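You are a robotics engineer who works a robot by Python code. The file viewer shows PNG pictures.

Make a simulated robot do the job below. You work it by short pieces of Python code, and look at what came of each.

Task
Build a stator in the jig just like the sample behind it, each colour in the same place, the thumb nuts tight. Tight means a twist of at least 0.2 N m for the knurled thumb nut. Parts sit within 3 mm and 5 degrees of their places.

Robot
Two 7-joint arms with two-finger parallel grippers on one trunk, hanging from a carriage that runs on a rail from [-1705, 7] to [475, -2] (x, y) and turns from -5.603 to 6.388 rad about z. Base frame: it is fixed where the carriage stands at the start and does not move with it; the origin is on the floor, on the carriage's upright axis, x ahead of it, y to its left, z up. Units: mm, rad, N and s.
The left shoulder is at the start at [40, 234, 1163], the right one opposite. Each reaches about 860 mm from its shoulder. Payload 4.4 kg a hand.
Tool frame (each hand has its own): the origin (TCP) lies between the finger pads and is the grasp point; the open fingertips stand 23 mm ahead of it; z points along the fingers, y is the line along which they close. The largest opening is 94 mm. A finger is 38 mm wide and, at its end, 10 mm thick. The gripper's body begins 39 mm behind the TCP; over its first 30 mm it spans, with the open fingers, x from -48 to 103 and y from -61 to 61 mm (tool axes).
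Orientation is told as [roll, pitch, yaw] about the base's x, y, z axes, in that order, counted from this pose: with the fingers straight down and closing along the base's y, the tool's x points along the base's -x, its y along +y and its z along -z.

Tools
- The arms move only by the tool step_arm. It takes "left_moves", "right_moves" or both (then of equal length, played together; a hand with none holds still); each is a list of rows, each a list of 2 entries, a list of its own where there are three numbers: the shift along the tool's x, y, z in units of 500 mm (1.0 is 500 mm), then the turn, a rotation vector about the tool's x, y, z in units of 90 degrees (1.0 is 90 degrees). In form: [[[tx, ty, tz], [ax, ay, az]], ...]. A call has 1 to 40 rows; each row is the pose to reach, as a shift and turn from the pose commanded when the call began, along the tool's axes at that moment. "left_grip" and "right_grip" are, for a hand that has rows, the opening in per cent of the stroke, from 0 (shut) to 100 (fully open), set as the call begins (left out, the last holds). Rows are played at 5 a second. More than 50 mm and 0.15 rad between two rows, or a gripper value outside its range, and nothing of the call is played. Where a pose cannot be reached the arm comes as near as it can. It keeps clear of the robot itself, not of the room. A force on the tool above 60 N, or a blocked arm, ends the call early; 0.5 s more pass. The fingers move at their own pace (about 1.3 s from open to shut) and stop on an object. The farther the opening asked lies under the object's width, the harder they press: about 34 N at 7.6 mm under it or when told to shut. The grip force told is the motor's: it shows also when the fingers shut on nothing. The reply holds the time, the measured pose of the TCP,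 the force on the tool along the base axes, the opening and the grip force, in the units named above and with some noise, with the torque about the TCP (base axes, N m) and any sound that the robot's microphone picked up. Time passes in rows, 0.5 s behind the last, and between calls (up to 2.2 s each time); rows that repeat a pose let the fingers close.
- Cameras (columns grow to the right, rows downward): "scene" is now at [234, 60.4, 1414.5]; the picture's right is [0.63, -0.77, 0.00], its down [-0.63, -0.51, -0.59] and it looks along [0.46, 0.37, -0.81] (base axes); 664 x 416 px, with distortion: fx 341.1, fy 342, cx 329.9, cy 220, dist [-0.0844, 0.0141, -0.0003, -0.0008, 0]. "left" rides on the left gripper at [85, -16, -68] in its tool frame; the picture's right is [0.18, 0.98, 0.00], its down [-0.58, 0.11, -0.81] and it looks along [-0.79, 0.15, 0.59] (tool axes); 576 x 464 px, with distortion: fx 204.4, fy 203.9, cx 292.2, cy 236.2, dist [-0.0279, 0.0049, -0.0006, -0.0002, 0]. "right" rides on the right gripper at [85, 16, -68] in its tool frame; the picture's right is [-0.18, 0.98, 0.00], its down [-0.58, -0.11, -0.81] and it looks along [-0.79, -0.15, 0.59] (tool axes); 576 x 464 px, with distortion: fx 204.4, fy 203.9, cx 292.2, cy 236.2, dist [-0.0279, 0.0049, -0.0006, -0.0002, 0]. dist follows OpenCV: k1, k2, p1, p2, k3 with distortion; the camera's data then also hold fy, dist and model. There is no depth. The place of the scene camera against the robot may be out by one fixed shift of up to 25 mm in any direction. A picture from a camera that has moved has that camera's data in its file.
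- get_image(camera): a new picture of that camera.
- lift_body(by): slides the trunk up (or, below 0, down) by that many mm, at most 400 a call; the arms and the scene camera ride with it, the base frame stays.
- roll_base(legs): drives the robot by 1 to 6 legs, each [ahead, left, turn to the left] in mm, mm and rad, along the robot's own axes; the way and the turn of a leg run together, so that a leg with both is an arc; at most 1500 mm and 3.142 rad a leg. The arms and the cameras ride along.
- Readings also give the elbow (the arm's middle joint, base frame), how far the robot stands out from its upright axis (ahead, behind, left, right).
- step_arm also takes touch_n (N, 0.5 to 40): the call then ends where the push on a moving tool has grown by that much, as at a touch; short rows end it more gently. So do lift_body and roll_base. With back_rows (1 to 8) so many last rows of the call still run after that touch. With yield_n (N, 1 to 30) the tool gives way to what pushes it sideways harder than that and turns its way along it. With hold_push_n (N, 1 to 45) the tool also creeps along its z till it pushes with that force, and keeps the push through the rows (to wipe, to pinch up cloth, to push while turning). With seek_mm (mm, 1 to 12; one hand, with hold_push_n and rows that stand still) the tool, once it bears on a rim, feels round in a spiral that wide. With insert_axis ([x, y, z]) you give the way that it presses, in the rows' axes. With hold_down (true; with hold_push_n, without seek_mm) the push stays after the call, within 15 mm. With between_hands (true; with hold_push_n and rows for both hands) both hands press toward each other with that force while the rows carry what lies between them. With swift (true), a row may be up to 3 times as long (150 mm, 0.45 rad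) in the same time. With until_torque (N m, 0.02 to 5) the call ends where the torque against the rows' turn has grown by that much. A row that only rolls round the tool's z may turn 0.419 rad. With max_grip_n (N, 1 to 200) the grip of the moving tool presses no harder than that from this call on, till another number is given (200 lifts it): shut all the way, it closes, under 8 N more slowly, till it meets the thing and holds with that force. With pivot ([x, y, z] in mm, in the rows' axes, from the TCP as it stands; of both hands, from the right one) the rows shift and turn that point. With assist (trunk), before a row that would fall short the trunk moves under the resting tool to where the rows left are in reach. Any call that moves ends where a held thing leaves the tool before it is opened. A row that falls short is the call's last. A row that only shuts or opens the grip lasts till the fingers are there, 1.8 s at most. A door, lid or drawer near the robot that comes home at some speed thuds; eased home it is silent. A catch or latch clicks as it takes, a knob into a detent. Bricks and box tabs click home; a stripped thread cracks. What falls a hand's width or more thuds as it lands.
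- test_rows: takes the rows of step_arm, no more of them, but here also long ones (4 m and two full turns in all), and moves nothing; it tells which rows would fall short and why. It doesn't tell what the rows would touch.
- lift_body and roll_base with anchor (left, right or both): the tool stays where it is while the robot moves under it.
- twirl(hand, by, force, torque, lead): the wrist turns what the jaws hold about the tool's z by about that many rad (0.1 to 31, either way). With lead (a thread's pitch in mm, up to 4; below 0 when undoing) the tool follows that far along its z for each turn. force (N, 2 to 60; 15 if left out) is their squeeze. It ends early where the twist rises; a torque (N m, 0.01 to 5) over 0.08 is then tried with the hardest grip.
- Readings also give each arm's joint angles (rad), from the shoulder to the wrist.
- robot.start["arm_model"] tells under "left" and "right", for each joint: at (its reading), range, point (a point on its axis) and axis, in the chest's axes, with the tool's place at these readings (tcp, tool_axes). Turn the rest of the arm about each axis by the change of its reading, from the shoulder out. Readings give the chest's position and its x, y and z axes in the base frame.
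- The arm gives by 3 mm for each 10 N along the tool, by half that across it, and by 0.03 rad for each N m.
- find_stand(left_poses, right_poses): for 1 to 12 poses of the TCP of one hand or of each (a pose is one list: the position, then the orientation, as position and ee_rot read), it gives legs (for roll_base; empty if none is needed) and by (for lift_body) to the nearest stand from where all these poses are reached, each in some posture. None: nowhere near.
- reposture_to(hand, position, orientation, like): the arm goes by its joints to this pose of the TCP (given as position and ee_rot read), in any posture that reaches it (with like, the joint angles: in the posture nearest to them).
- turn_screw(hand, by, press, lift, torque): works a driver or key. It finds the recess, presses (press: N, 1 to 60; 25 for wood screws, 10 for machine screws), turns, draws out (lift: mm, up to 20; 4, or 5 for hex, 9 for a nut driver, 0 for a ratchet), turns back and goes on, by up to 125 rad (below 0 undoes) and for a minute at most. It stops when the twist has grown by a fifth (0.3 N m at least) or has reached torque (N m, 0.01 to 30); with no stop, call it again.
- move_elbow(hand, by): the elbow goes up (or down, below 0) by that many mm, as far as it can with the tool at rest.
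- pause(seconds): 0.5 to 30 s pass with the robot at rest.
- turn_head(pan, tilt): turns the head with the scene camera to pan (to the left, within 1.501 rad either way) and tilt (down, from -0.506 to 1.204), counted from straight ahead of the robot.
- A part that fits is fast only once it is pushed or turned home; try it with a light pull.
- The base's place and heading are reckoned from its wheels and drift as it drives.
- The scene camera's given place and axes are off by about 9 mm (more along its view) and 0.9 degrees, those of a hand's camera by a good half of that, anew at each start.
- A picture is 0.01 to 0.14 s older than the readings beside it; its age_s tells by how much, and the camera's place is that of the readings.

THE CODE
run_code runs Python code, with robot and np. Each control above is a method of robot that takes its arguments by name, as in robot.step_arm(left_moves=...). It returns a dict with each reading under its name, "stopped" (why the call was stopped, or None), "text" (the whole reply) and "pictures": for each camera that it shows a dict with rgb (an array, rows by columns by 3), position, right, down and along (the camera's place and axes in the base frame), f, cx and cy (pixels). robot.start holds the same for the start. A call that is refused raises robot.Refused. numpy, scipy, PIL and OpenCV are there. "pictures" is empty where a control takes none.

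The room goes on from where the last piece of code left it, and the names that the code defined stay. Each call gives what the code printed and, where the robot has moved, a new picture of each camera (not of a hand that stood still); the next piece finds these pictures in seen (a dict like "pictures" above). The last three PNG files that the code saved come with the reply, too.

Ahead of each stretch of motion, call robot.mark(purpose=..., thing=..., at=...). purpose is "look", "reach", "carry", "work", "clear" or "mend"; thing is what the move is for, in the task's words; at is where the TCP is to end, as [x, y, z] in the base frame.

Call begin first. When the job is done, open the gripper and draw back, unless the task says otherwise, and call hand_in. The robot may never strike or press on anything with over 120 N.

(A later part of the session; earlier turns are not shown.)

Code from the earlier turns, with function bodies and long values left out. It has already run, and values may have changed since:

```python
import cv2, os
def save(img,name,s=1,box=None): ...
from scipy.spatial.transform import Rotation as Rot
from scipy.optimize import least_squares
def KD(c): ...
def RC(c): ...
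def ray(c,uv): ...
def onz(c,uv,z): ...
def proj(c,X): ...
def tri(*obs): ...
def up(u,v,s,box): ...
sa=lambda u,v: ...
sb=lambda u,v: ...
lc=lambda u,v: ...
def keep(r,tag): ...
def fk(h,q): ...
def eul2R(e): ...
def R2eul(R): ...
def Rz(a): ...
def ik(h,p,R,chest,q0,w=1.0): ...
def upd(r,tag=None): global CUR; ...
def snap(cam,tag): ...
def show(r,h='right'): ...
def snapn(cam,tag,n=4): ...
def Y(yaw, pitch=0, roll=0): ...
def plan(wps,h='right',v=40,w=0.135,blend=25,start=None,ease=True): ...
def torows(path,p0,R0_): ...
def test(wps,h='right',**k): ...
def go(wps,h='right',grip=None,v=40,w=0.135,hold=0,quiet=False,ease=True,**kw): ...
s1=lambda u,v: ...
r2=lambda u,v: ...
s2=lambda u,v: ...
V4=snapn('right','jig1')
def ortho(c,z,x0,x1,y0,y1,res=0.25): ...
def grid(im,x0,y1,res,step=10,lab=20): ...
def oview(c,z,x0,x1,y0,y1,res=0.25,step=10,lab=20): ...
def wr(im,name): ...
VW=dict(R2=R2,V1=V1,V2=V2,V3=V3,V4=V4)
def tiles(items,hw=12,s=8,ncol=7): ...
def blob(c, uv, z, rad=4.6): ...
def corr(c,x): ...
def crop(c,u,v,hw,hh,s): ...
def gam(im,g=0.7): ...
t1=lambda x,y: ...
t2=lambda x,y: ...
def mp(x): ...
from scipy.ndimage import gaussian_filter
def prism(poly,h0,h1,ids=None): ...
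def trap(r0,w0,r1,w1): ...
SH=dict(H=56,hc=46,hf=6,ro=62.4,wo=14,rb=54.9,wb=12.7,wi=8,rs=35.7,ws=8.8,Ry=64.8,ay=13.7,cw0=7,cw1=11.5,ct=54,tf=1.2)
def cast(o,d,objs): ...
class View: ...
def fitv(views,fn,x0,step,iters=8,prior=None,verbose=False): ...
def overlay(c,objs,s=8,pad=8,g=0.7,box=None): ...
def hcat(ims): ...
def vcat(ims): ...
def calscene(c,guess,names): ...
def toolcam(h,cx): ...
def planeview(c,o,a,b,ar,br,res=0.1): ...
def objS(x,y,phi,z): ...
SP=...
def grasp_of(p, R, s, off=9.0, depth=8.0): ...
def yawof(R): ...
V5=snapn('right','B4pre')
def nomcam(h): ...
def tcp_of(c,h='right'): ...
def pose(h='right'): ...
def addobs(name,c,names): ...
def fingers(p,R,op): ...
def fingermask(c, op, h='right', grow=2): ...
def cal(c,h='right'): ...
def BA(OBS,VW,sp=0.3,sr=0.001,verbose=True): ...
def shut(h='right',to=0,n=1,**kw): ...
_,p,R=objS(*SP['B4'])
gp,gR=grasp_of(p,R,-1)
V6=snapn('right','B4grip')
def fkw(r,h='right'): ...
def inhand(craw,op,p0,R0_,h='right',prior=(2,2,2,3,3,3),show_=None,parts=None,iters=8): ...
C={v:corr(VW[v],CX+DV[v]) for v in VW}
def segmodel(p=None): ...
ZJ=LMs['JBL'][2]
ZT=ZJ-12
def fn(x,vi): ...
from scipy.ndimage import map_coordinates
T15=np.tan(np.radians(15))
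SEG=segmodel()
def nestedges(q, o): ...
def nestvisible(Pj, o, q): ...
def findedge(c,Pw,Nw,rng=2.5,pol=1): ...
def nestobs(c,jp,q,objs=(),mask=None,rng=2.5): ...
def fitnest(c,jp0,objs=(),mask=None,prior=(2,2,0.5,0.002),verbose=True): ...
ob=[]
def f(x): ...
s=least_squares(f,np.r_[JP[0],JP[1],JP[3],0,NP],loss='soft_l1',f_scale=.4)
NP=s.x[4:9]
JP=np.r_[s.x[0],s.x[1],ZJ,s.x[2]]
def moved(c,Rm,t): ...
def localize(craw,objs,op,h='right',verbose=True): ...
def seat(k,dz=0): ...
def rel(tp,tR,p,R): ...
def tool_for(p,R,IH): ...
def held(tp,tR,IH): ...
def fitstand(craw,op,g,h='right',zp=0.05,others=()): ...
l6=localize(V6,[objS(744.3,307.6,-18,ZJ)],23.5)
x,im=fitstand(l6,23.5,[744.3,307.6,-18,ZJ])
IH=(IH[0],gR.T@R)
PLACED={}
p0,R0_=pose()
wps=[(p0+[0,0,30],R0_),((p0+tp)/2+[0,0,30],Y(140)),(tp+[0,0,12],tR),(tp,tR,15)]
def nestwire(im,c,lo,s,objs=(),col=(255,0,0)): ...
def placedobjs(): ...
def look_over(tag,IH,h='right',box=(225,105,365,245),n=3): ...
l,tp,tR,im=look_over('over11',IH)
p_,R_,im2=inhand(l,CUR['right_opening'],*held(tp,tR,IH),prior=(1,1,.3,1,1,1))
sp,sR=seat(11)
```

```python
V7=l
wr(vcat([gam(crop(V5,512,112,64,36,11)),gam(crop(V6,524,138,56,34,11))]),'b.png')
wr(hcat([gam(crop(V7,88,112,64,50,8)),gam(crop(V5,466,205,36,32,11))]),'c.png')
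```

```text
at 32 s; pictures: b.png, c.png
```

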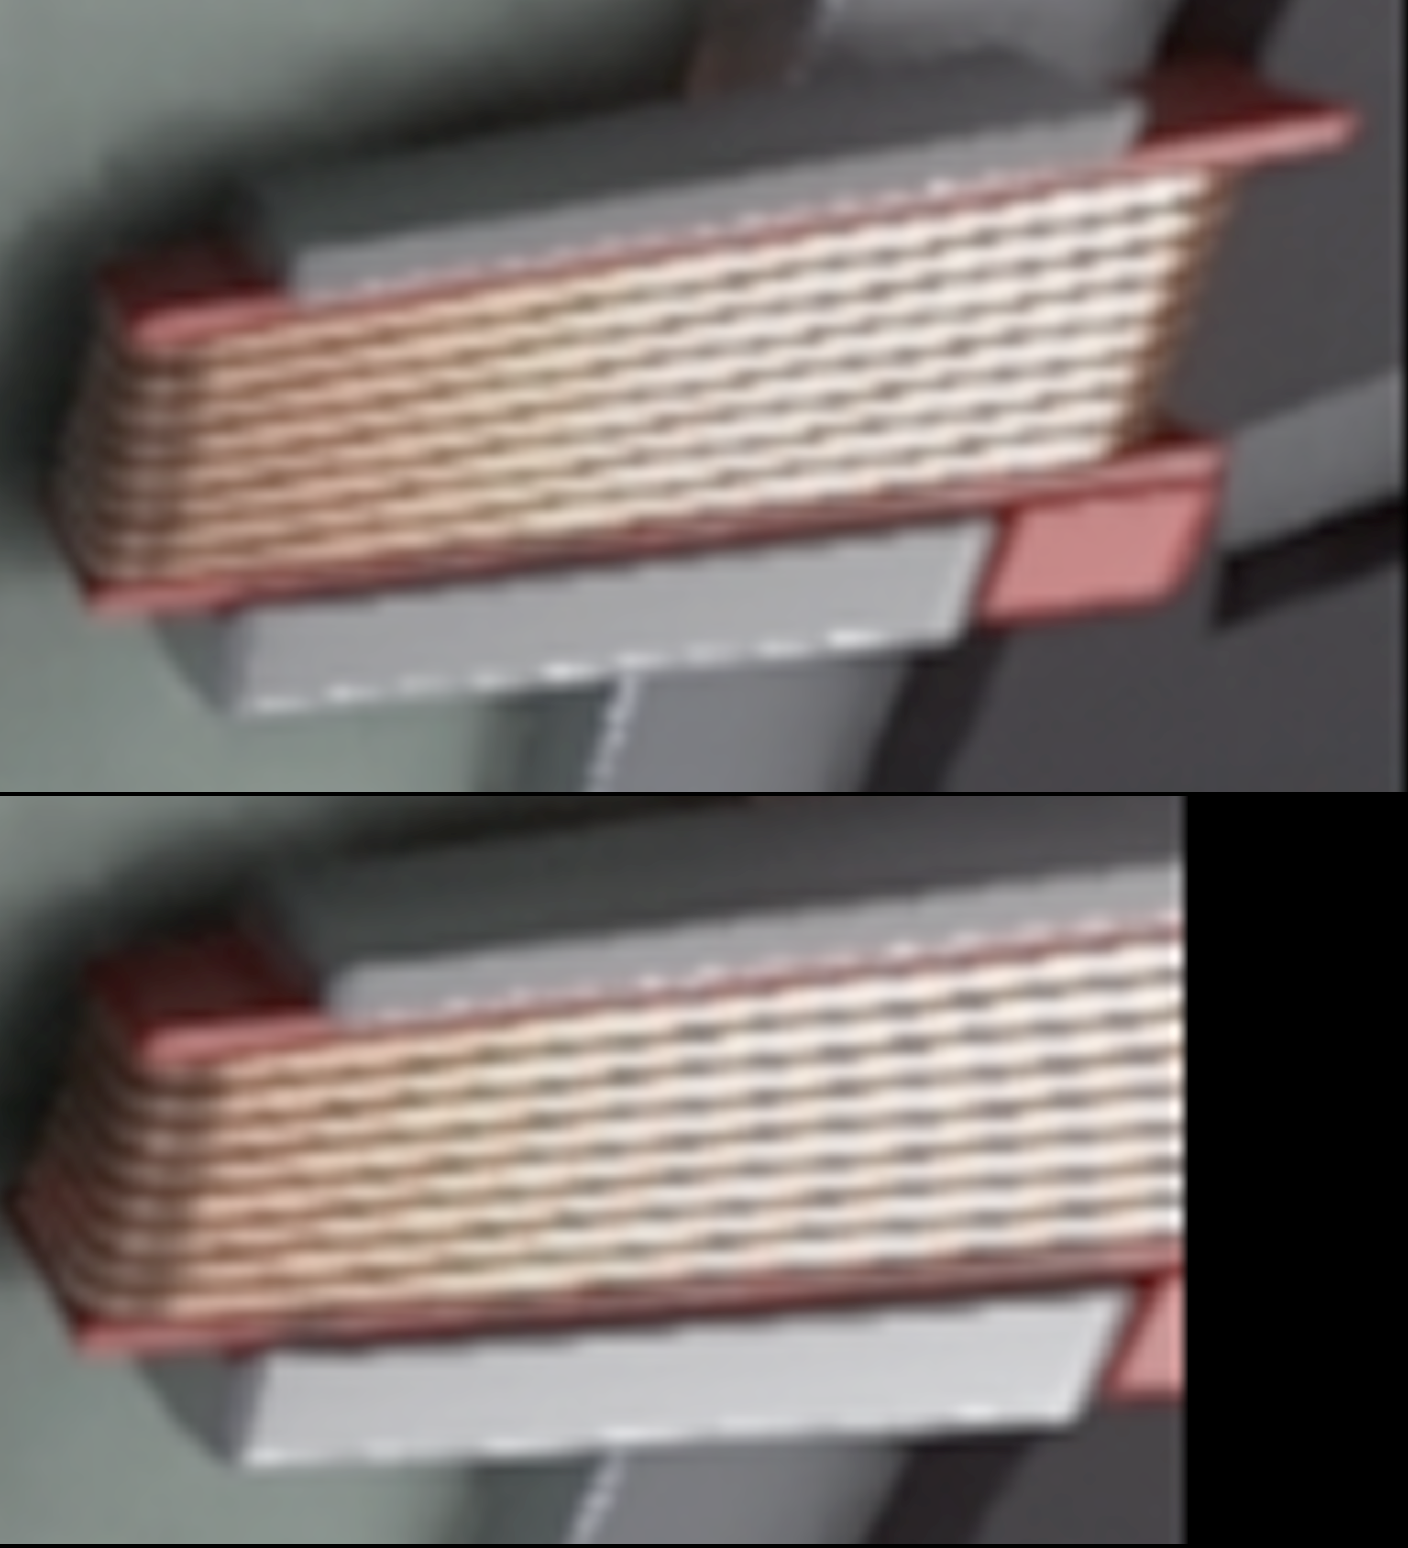

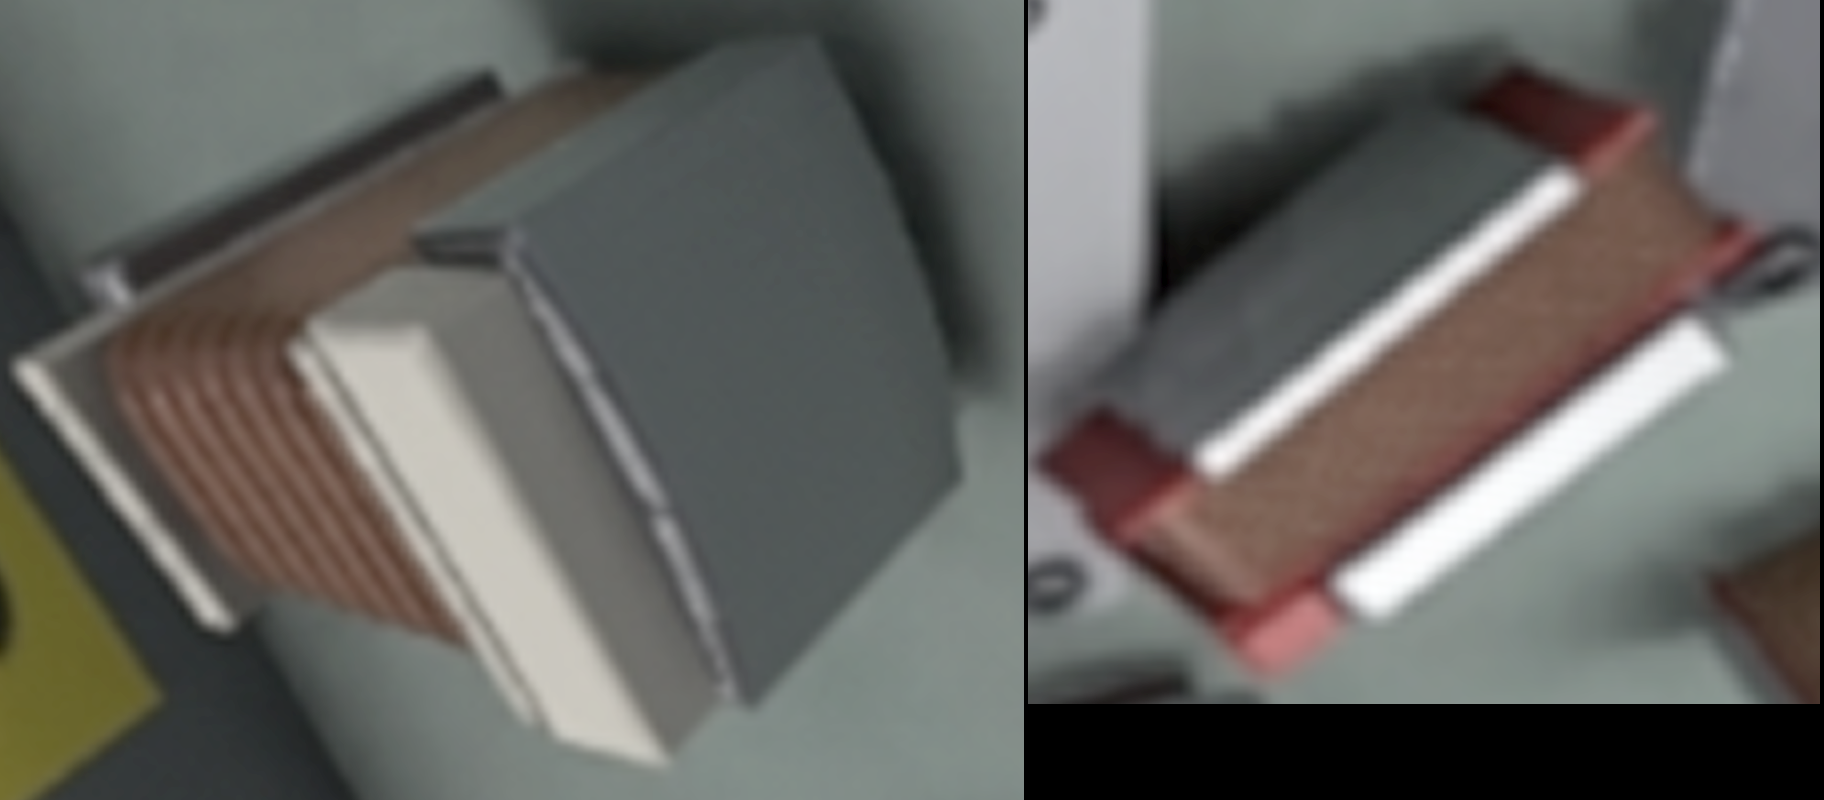

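```python
C['V7']=cal(V7); C['V5']=cal(localize(V5,[objS(744.3,307.6,-18,ZJ)],44.4)); C['V6']=cal(l6); C['V4']=cal(localize(V4,[],94))
a5=lambda x,y:(448+x/11,76+y/11); a6=lambda x,y:(468+x/11,104+(y-796)/11); b5=lambda x,y:(430+(x-1028)/11,173+y/11); b4=lambda x,y:(406+x/8,98+y/8); w7=lambda x,y:(24+x/8,62+y/8); h7=lambda x,y:(225+x/9,105+y/9)
PO=[('R4','V5',a5,[('ib',-1,128,320),('it',-1,1360,110),('sb',-1,297,248),('st',-1,1143,100),('fo',-1,85,615),('bi',-1,1226,440),('yb',-1,232,717),('yt',-1,955,642),('yti',-1,992,518),('ybi',-1,245,612),('bo',-1,1180,605),('bb',-1,975,625)]),
('R4','V6',a6,[('ib',-1,140,1035),('ib',1,85,965),('sb',-1,335,967),('fo',-1,72,1355),('yb',-1,240,1470),('yt',-1,1078,1422),('yti',-1,1132,1293),('ybi',-1,265,1352),('bb',-1,1103,1395)]),
('R3','V5',b5,[('ib',1,1650,105),('ib',-1,1512,62),('it',1,1112,535),('it',-1,1035,460),('sb',1,1565,163),('st',1,1192,462),('fo',1,1765,232),('yb',1,1730,362),('yt',1,1375,622),('yti',1,1335,580),('ybi',1,1690,315),('bo',1,1268,685)]),
('R3','V4',b4,[('it',1,120,422),('it',-1,38,385),('ib',1,603,97),('st',1,205,345),('sb',1,535,118),('fo',1,636,243),('yt',1,290,552),('bo',1,195,595),('bo',-1,48,515)]),
('W4','V7',w7,[('it',1,12,367),('it',-1,212,632),('bo',1,422,325),('bo',-1,668,768),('yt',1,522,232),('yt',-1,752,708),('yb',1,815,35),('yb',-1,962,475),('yti',1,412,237),('st',1,82,272),('sb',1,492,68)]),
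('W4','V1',t1,[('bo',-1,813,262),('bo',1,872,520),('bi',-1,893,290),('bi',1,935,522),('it',-1,1055,378),('it',1,1073,520),('st',-1,1103,355),('st',1,1122,505),('yt',-1,848,215),('yb',-1,972,122),('fo',-1,1043,163),('sb',-1,1192,250)]),
('W4','V2',t2,[('bo',1,485,875),('bo',-1,597,1062),('bi',1,412,965),('bi',-1,515,1120),('it',1,270,1157),('it',-1,336,1240),('st',1,203,1138),('st',-1,275,1232),('yt',1,432,838),('yb',1,245,765),('fo',1,178,846),('sb',1,68,1040)]),
('H','V7',h7,[('fo',-1,497,458),('ib',-1,718,470),('yb',-1,404,490),('yt',-1,383,838),('bo',-1,382,957),('sb',-1,755,497)])]
def kp(q):
    H,hc,hf,ro,wo,rb,wb,wi,rs,ws,ry,wy,rf,ryi,wyi=q
    return dict(bo=(ro,wo,H),bb=(ro,wo,hc),bi=(rb,wb,H),it=(38,wi,H),ib=(38,wi,0),st=(rs,ws,hc),sb=(rs,ws,hf),yt=(ry,wy,hc),yb=(ry,wy,hf),fo=(rf,wb+(rf-rb)*T15,0),yti=(ryi,wyi,hc),ybi=(ryi,wyi,hf))
def lying(eh,er): 
    eh=np.array(eh,float);eh/=np.linalg.norm(eh);er=np.array(er,float);er-=eh*(er@eh);er/=np.linalg.norm(er); return np.c_[er,np.cross(eh,er),eh]
hp,hR=held(tp,tR,IH)
P0=dict(R4=(np.array([618,345,863.]),lying([-.97,.25,.2],[.25,.97,.25])),R3=(np.array([585,443,863.]),lying([.87,.5,.2],[-.5,.87,.25])),W4=objS(724.9,569.6,-82.8,ZT)[1:],H=(hp,hR))
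nm=list(P0)
def ps(x,n): d=x[15+6*nm.index(n):][:6]; return P0[n][0]+d[:3],Rot.from_rotvec(d[3:]).as_matrix()@P0[n][1]
def f(x):
    m=kp(x[:15]); r=[]
    for n,v,tf,L in PO:
        p,R=ps(x,n); X=np.array([np.array(m[a])*[1,s,1]-[47,0,0] for a,s,_,_ in L]); r.append((proj(C[v],X@R.T+p)-np.array([tf(a[2],a[3]) for a in L])).ravel()/0.5)
    r.append(x[27:33][2:5]/[.5,.003,.003]); r.append(x[33:39][2:]/[.7,.003,.003,.005]); return np.concatenate(r)
s=least_squares(f,np.r_[56,46,6,62.5,14.2,54.6,12.4,7.9,35.8,9.1,63.2,16,56.2,57,14.5,np.zeros(24)],loss='soft_l1')
print({k:np.round(v,1).tolist() for k,v in kp(s.x[:15]).items()}); print(np.sqrt(np.mean(s.fun**2))*.5, np.round(s.fun[-19:-7]*.5,1))
LP={}
for n in nm: LP[n]=ps(s.x,n); print(n,LP[n][0],LP[n][1].T.ravel())
print(sR.T@(LP['H'][0]-sp),rel(tp,tR,*LP['H'])[0])
```

```text
nest [ 0.16 -0.78 -0.93] -0.25 n 186 rms 0.16
nest [-0.03 -0.07 -0.28] -0.19 n 334 rms 0.14
{'bo': [62.3, 14.4, 57.2], 'bb': [62.3, 14.4, 46.9], 'bi': [54.7, 12.1, 57.2], 'it': [38.0, 8.0, 57.2], 'ib': [38.0, 8.0, 0.0], 'st': [35.4, 9.0, 46.9], 'sb': [35.4, 9.0, 8.6], 'yt': [62.8, 15.9, 46.9], 'yb': [62.8, 15.9, 8.6], 'fo': [56.0, 12.4, 0.0], 'yti': [56.3, 14.3, 46.9], 'ybi': [56.3, 14.3, 8.6]}
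0.6800673693903627 [ 0.4  0.1  0.3 -0.2  0.2  0.7 -0.8 -1.2 -0.3 -0.4  0.1  1.7]
R4 [618.11 347.04 859.1 ] [ 0.24  0.94  0.25 -0.26  0.31 -0.92 -0.93  0.16  0.32]
R3 [585.29 447.29 859.53] [-0.4   0.91  0.13 -0.22 -0.24  0.95  0.89  0.35  0.3 ]
W4 [725.1  569.12 848.96] [ 0.13 -0.99 -0.    0.99  0.13  0.   -0.   -0.    1.  ]
H [717.   438.65 871.01] [-0.5   0.87 -0.   -0.87 -0.5  -0.01 -0.01 -0.    1.  ]
[-1.13 -2.94  9.3 ] [-6.89  2.97 70.88]
at 32 s; pictures: none, as the robot has not moved
```

```python
SH.update(H=57.3,hc=47.2,hf=8.3,ro=62.4,wo=14.3,rb=54.5,wb=12.3,wi=7.9,rs=35.5,ws=9.0,Ry=64.9,ay=14.2,cw0=6.9,cw1=10.9,ct=53.3,tf=1.5,cb=1.5,wo2=12.7); SEG=segmodel()
x,im1=fitstand(l6,23.5,[744.3,306.6,-18,ZJ])
IH2=rel(*tcp_of(l6),*objS(*x)[1:]); print(IH2[0]); IH=(IH2[0],IH[1])
p_,R_,im2=inhand(l,CUR['right_opening'],*held(tp,tR,IH),prior=(1,1,.1,.3,.3,.3))
print('err',sR.T@(held(tp,tR,IH)[0]-sp),'refit',sR.T@(p_-sp))
box=(255,135,330,245); c=cal(l); im=nestwire(overlay(c,[(SEG,*held(tp,tR,IH))],10,box=box),c,np.array(box[:2]),10)
wr(hcat([overlay(cal(l6),[objS(*x)],10,box=box),im]),'a.png')
```

```text
stand [744.24 306.81 -18.2  861.7 ] 0.46
[-7.21  2.63 71.25]
fit [-0.47 -0.98 -0.23  0.36 -0.66 -0.87] sd [0.05 0.09 0.08 0.17 0.12 0.17] 0.32
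err [-0.79 -2.62  8.93] refit [-0.94 -3.38  8.66]
at 32 s; pictures: a.png
```

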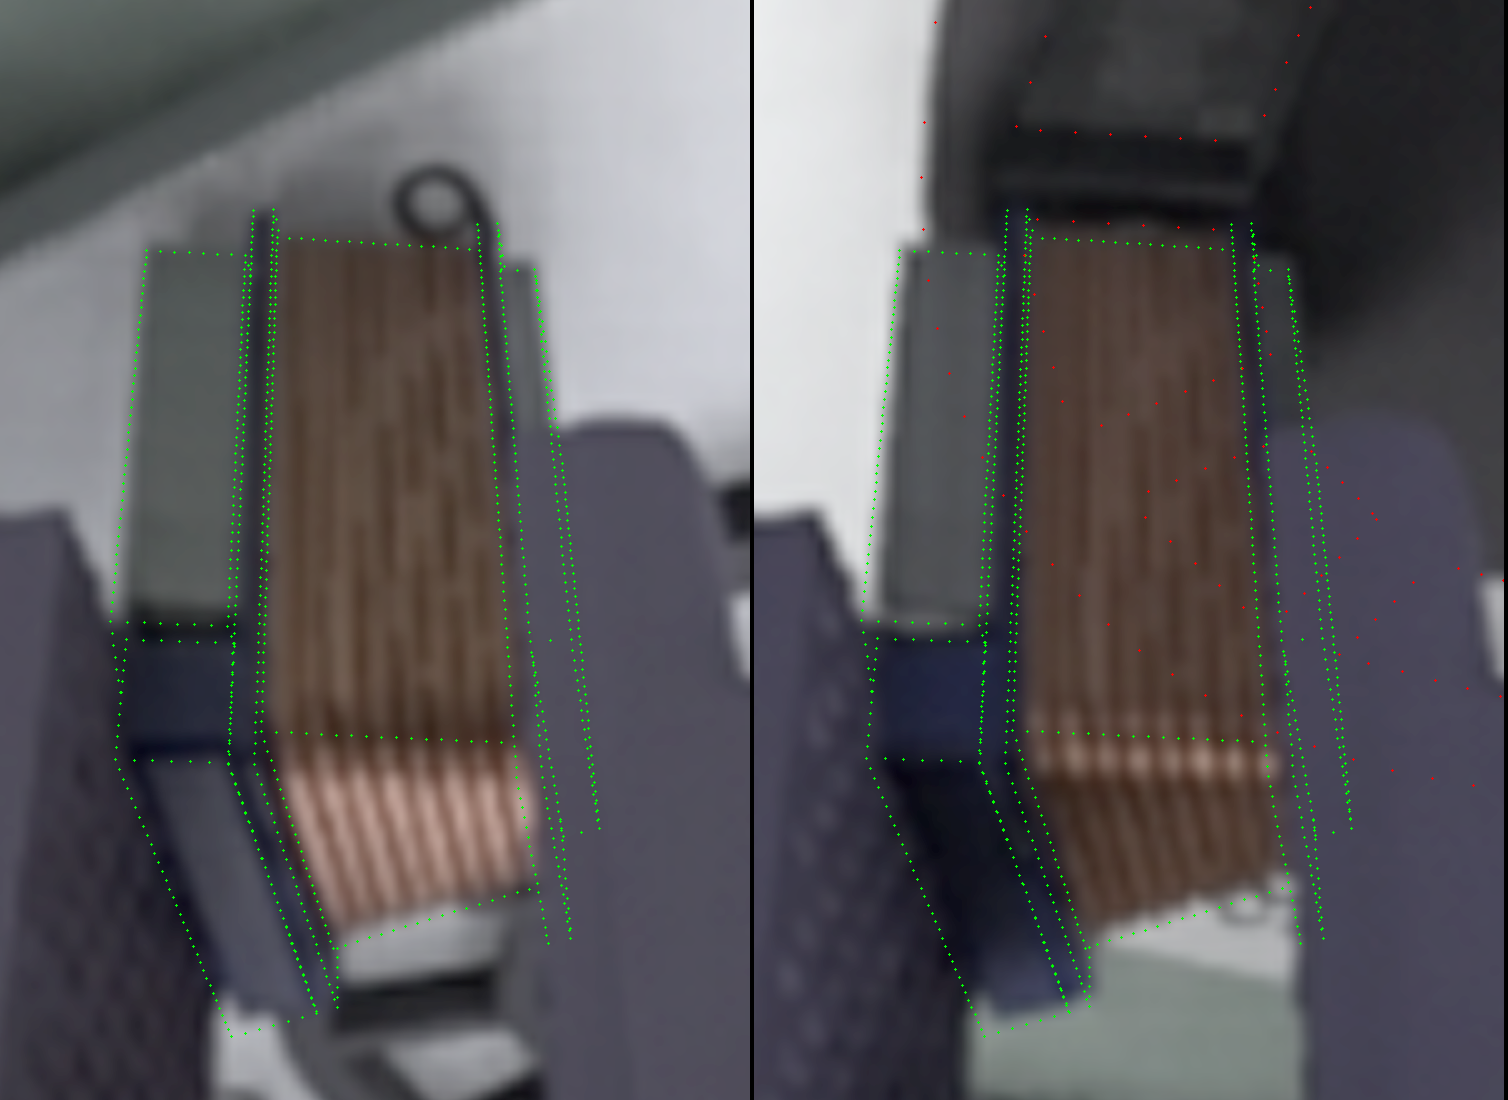

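```python
SH.update(H=56.3,hc=46.3,hf=8.0,ct=52.8); SEG=segmodel()
def rows_from(start,poses,h='right',**kw):
    r=upd(robot.step_arm(**{h+'_moves':torows(poses,*start)},**kw)); show(r,h); return r
IH=(np.array([-7.0,2.7,71.25]),IH[1])
path=[tool_for(*seat(11,dz),IH) for dz in(8.8,8.0,6,4,2,0,-1.5,-3)]
r=rows_from((tp,tR),path,touch_n=6)
def where(k,IH,tag='in',h='right',**kw):
    l,tp,tR,im=look_over(tag,IH,h,**kw); sp,sR=seat(k); hp,hR=held(tp,tR,IH)
    print('seg err',sR.T@(hp-sp),np.degrees(Rot.from_matrix(sR.T@hR).as_rotvec())); return l,tp,tR,im
l,tp,tR,im=where(11,IH); wr(im,'a.png')
```

```text
t 34.2 stop stopped in row 8 (right hand): the force on the tool changed by as much as was asked; the commanded pose now lies on the row's line, as far along as the tool got p [717.4, 443.3, 934.4] rot [-0.002, -0.001, -2.623] F [-0.4, 0.3, -1.9] T [0.01, -0.03, 0.01] open 23.5 34.0 q [1.33, 0.913, -1.682, 2.002, 1.307, -1.36, -0.981]
   ["right joints allow a turn about the tool's z of: [4.014, -1.92]", "stopped in row 8 (right hand): the force on the tool changed by as much as was asked; the commanded pose now lies on the row's line, as far along as the tool got"]
nest [0.5  0.52 0.2 ] -0.19 n 236 rms 0.23
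seg err [0.12 0.04 0.89] [ 0.06 -0.21 -0.13]
at 34 s; pictures: scene, right, a.png
```

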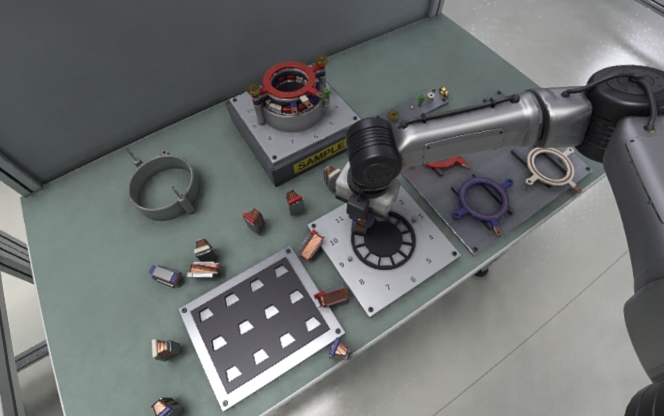

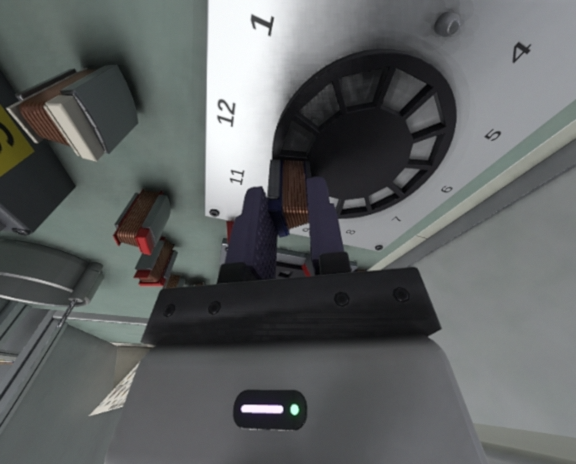

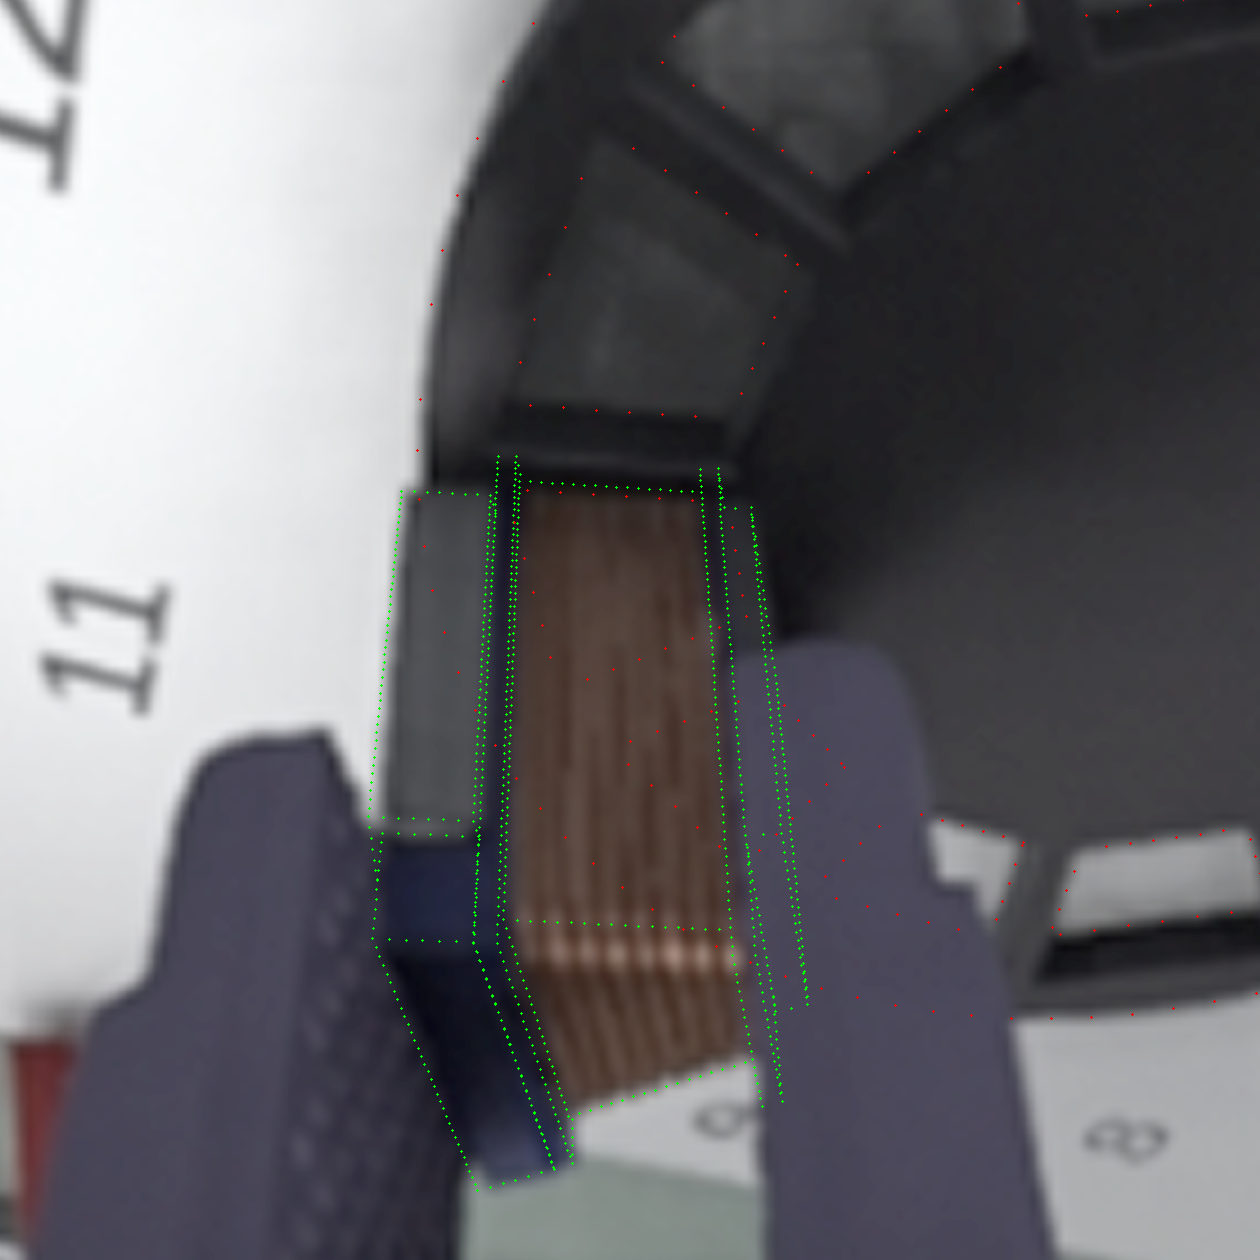

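```python
def grasp_of(p,R,s,off=8.5,depth=8.0):
    er,et,eh=R.T; x=s*et; z=-eh; y=np.cross(z,x)
    return p+er*3.0+x*off+eh*(56.3-depth+23),np.c_[x,y,z]
def yawpath(p0,R0_,p1,R1,y0,y1,zs,n=None):
    # waypoints that turn from yaw y0 to y1 (degrees, unwrapped) on the straight way at height zs
    n=n or max(int(abs(y1-y0)//100)+1,1); out=[]
    for i in range(1,n):
        a=i/n; q=p0*(1-a)+p1*a; q[2]=zs; out.append((q,Y(y0+(y1-y0)*a)))
    return out
def uw(R,lo=-30): return (yawof(R)-lo)%360+lo
def to_pregrasp(name,s,thing,clear=True,lo=-30,up=30,zs=975,dry=False,grip=44):
    _,p,R=objS(*SP[name]); gp,gR=grasp_of(p,R,s); p0,R0_=pose(); y0,y1=uw(R0_),uw(gR,lo); pre=gp+[0,0,up]
    a=np.r_[p0[:2],max(p0[2],zs-10)]; d=pre-a; d[2]=0; dn=np.linalg.norm(d)
    wps=[(a,R0_,22)]+yawpath(a,R0_,pre,gR,y0,y1,zs)+[(pre,gR)]
    if dry: return test(wps)
    robot.mark(purpose='reach',thing=thing,at=list(gp))
    if clear: go(wps[:1],quiet=True) if False else None
    r=go(wps,grip=grip); return r
robot.mark(purpose='clear',thing='blue segment at place 11',at=list(tp+[0,0,30]))
shut(to=35); PLACED[11]='B'
to_pregrasp('B3',1,'blue segment for place 10',dry=True)
```

```text
t 35.6 stop None p [717.4, 443.3, 934.4] rot [-0.002, -0.001, -2.623] F [-0.1, 0.2, 0.4] T [0.04, 0.02, 0.0] open 35.0 0.1 q [1.33, 0.913, -1.681, 2.004, 1.306, -1.36, -0.981]
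   ["right joints allow a turn about the tool's z of: [4.014, -1.92]"]
26 rows: every row is in reach
at 36 s; pictures: scene, right
```

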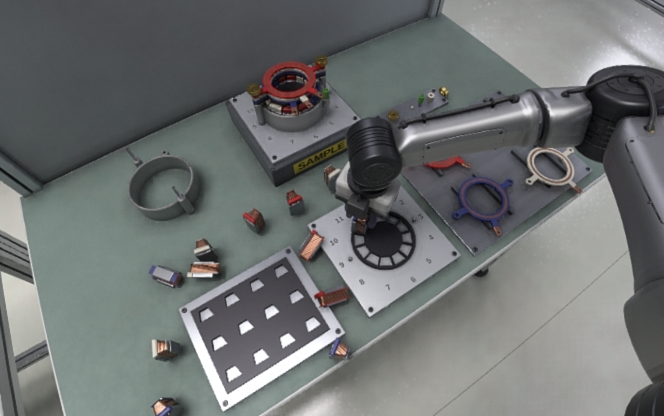

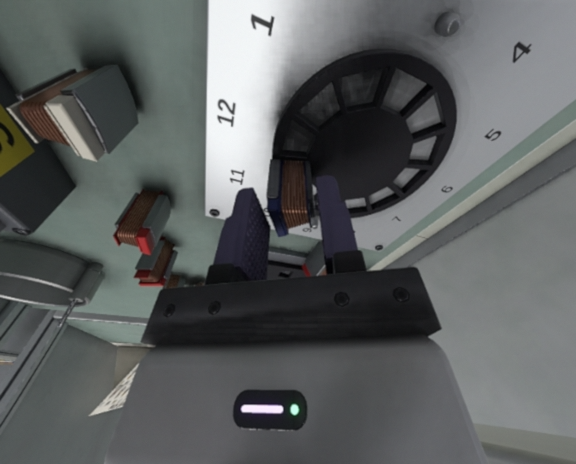

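```python
def pregrasp(name,s,thing,lo=-30):
    to_pregrasp(name,s,thing,lo=lo,grip=40)
    craw=snapn('right',name+'pre',3); x,im=fitstand(craw,CUR['right_opening'],SP[name],zp=0.05); print('d',x-SP[name]); SP[name]=list(x); wr(im,'a.png')
    return craw
cr=pregrasp('B3',1,'blue segment for place 10')
```

```text
t 41.2 stop None p [543.6, 260.2, 951.3] rot [0.002, 0.004, 0.566] F [0.4, 0.3, 0.1] T [-0.03, 0.03, 0.01] open 40.0 0.2 q [0.983, 0.482, -1.487, 2.436, 1.075, -1.824, 2.854]
   ["right joints allow a turn about the tool's z of: [0.175, -6.283]"]
stand [551.01 264.12 124.22 849.66] 0.27
d [-1.06 -0.11  2.05 -0.04]
at 41 s; pictures: scene, right, a.png
```

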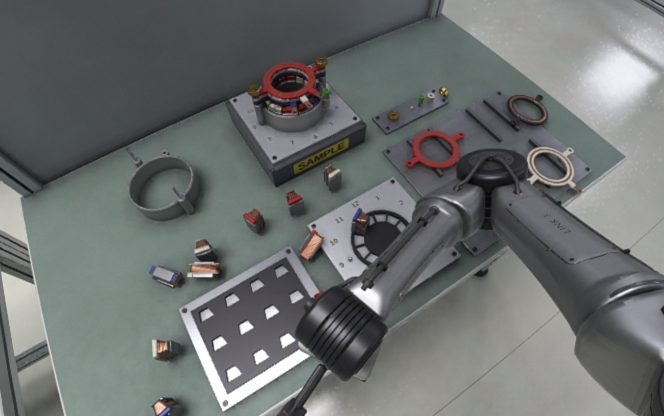

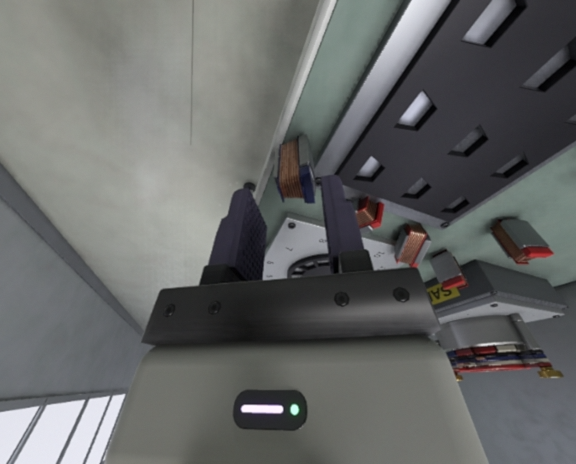

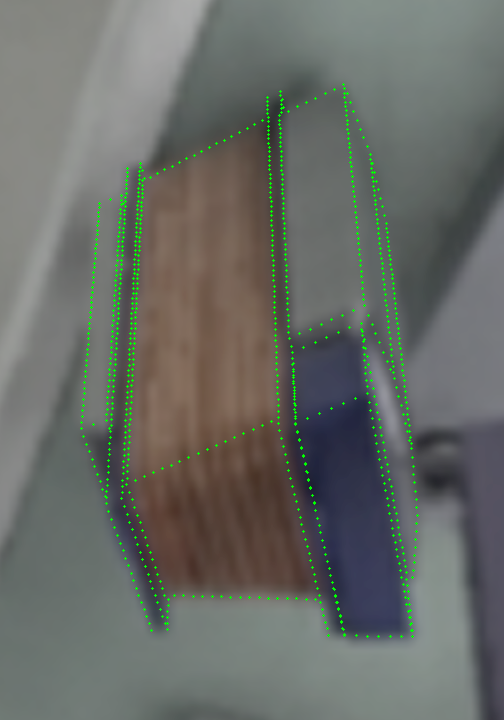

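```python
def pick(name,s,depth=8.0,off=8.5):
    global IH
    _,p,R=objS(*SP[name]); gp,gR=grasp_of(p,R,s,off,depth)
    go([(gp,gR)],v=16,quiet=True); r=shut()
    craw=snapn('right',name+'grip',3); tp,tR=tcp_of(craw)
    Rrel=gR.T@R; pz=(tp[2]-p[2]); t0=np.array([(tR.T@(p-tp))[0],-2.7*s,pz])
    hp,hR=held(tp,tR,(t0,Rrel))
    hp,hR,im=inhand(craw,r['right_opening'],hp,hR,prior=(1,2,.03,.1,.2,.3)); IH=(rel(tp,tR,hp,hR)[0],Rrel); print('IH',IH[0],'expected',t0); wr(im,'a.png')
    return craw
cr=pick('B3',1)
```

```text
t 43.2 stop None p [539.6, 261.0, 920.4] rot [-0.001, 0.004, 0.595] F [-0.6, 0.3, 1.5] T [-0.03, -0.05, -0.01] open 23.8 34.0 q [0.941, 0.496, -1.539, 2.386, 0.988, -1.773, 2.78]
   ["right joints allow a turn about the tool's z of: [0.349, -6.283]"]
fit [-0.4   1.27 -0.02 -0.21 -0.23  0.67] sd [0.06 0.07 0.03 0.09 0.11 0.2 ] 0.29
IH [-9.6  -2.99 71.49] expected [-10.73  -2.7   71.47]
at 43 s; pictures: scene, right, a.png
```

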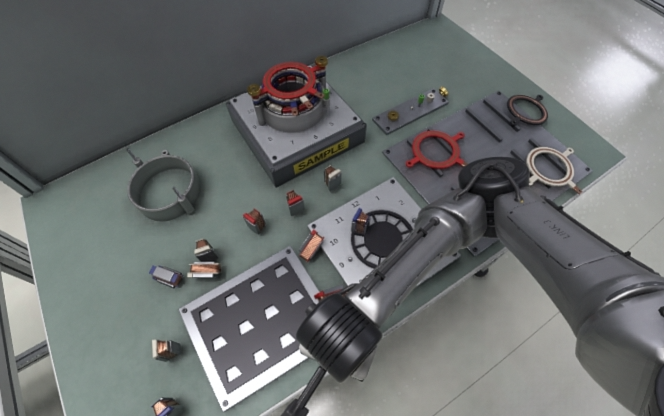

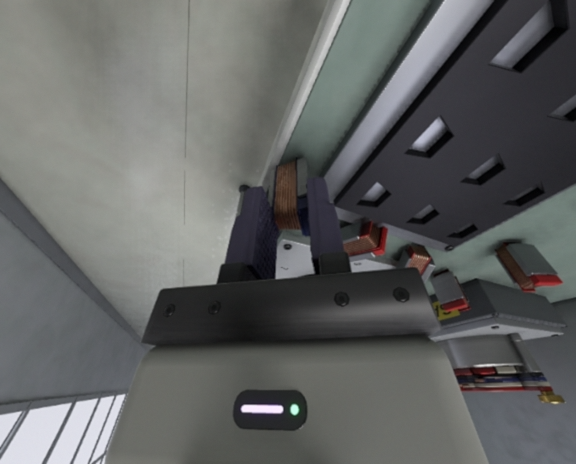

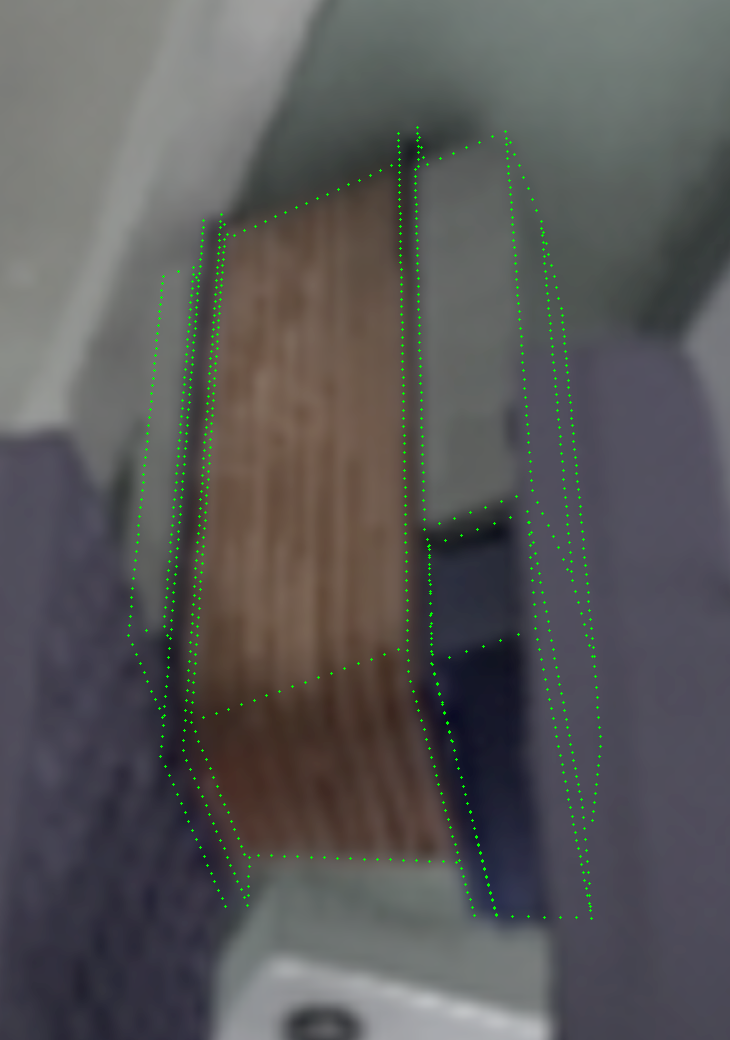

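```python
def tcam(craw,h='right'):
    t,Rn=nomcam(h); d=dict(craw); d['position']=t; d['right'],d['down'],d['along']=Rn.T; return cal(d,h)
RB=np.array([[0,-1,0],[-1,0,0],[0,0,-1.]]); RA=np.array([[0,1,0],[1,0,0],[0,0,-1.]]); print(IH[1])
keys=['H','hc','hf','ro','wo','rb','wb','wi','rs','ws','Ry','ay','cw0','cw1','ct','cb','wo2']
cs=[tcam(V6),tcam(V7),tcam(cr)]
x0=np.r_[0,0,0,IH[0][0]-.6,IH[0][1],[SH[k] for k in keys]]
def fn(x,vi):
    m=segmodel({**SH,**dict(zip(keys,x[5:]))})
    return [(m,np.array([-7.0+x[0],2.7+x[1],71.0+x[2]]),RB)] if vi<2 else [(m,np.array([x[3],x[4],71.5]),RA)]
vs=[View(c,fn(x0,i),pad=3,ss=2,bg=9,mask=fingermask(c,23.6,grow=1)) for i,c in enumerate(cs)]
x,sd=fitv(vs,fn,x0,np.r_[[.35]*5,[.4]*len(keys)],iters=7,prior=np.r_[.05,.2,.05,1,1,[.35]*len(keys)])
print(x[:5],{k:float(round(a,1)) for k,a in zip(keys,x[5:])})
wr(hcat([overlay(c,fn(x,i),9,5) for i,c in enumerate(cs)]),'a2.png')
```

```text
[[-0.  1.  0.]
 [ 1. -0.  0.]
 [ 0.  0. -1.]]
[ 0.04 -0.23 -0.03 -9.5  -3.08] {'H': 56.0, 'hc': 46.3, 'hf': 7.8, 'ro': 62.3, 'wo': 13.9, 'rb': 54.2, 'wb': 11.7, 'wi': 7.9, 'rs': 35.1, 'ws': 9.4, 'Ry': 64.4, 'ay': 14.4, 'cw0': 6.4, 'cw1': 10.5, 'ct': 52.7, 'cb': 1.9, 'wo2': 12.6}
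at 43 s; pictures: a2.png
```

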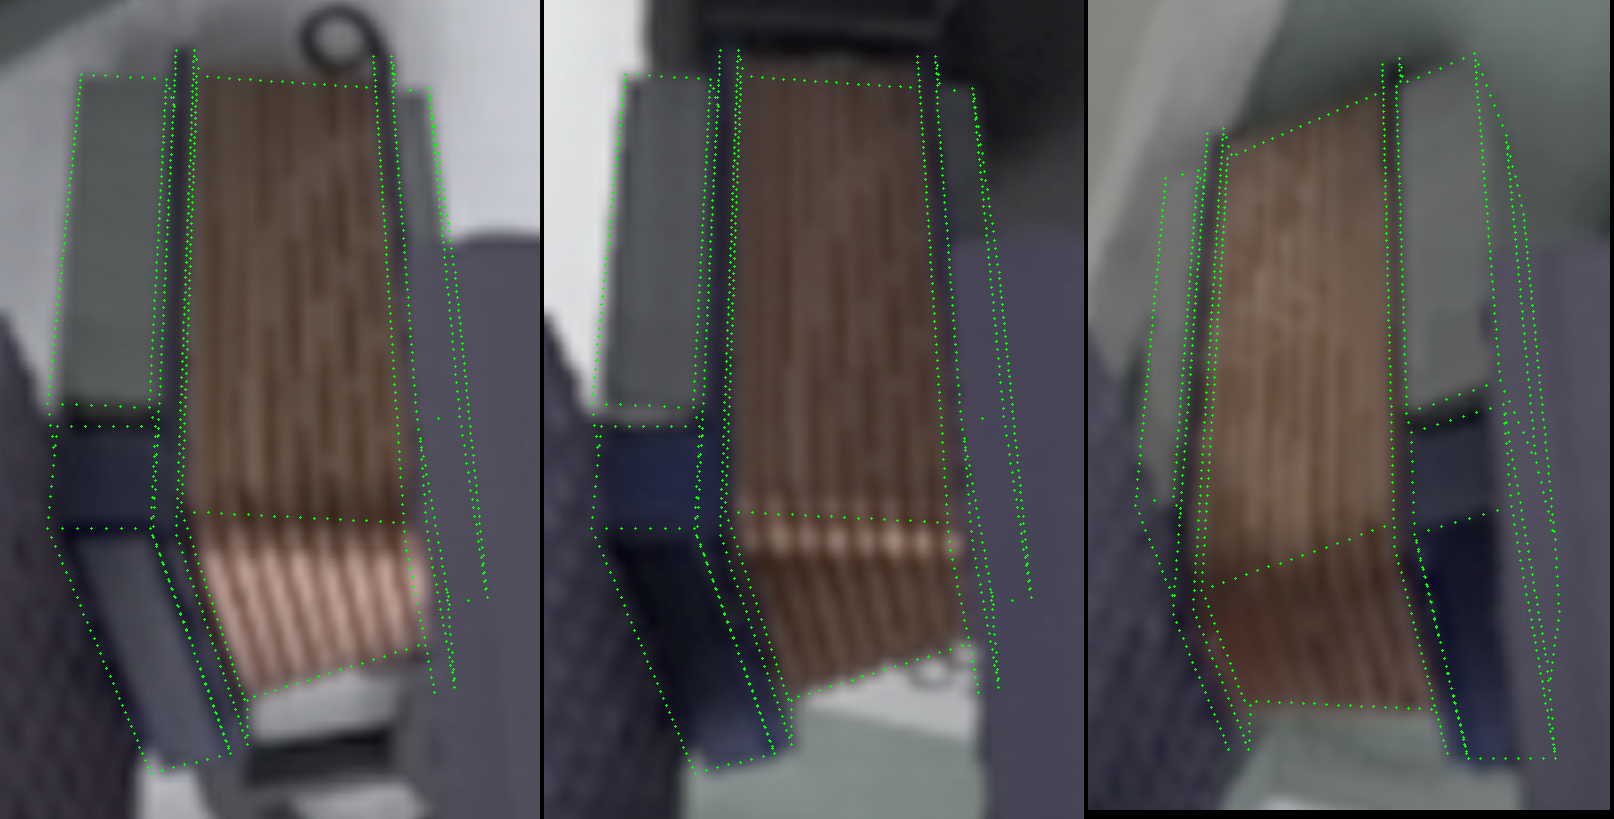

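```python
SH.update(H=56.3,hc=46.6,hf=7.9,ro=62.3,wo=13.9,rb=54.4,wb=12.1,rs=35.4,ws=9.1,Ry=64.5,ay=14.3,cw0=6.6,cw1=10.6,ct=52.9,cb=1.5,wo2=12.6); SEG=segmodel()
IH=(np.array([-10.0,-3.0,71.5]),RA)
def preplace(k,s,IH,side=4.0,dz=10.5,out=0.5):
    p,R=seat(k,dz); return tool_for(p+R@[out,s*side,0],R,IH)
def carry(k,s,thing,zs=1003,dry=False,lo=-30,y0=None):
    p0,R0_=pose(); tp,tR=preplace(k,s,IH); y0=uw(R0_) if y0 is None else y0; y1=uw(tR,lo); R=seat(k)[1]
    a=np.r_[p0[:2],p0[2]+45]; b=tp+R@[6,s*8,0]; b[2]=zs
    m=a+(b-a)*0.25; m[2]=zs
    wps=[(a,R0_,25),(m,Y(y0+(y1-y0)*.25)),((m+b)/2,Y(y0+(y1-y0)*.625)),(b,tR),(tp,tR,22)]
    if dry: return test(wps)
    robot.mark(purpose='carry',thing=thing,at=list(tool_for(*seat(k),IH)[0])); return go(wps)
carry(10,1,'blue segment to place 10')
l,tp,tR,im=where(10,IH); wr(im,'a.png')
```

```text
t 46.2 stop None p [688.2, 410.3, 943.8] rot [0.001, -0.002, 1.042] F [0.9, 0.5, -2.7] T [-0.05, -0.01, -0.01] open 23.8 33.7 q [1.124, 0.885, -1.429, 2.121, 1.223, -1.539, 1.733]
   ["right joints allow a turn about the tool's z of: [1.396, -4.712]"]
nest [-0.43  0.55 -0.82] -0.24 n 215 rms 0.22
seg err [-1.05  2.43 11.46] [-0.02  0.02 -0.14]
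at 46 s; pictures: scene, right, a.png
```

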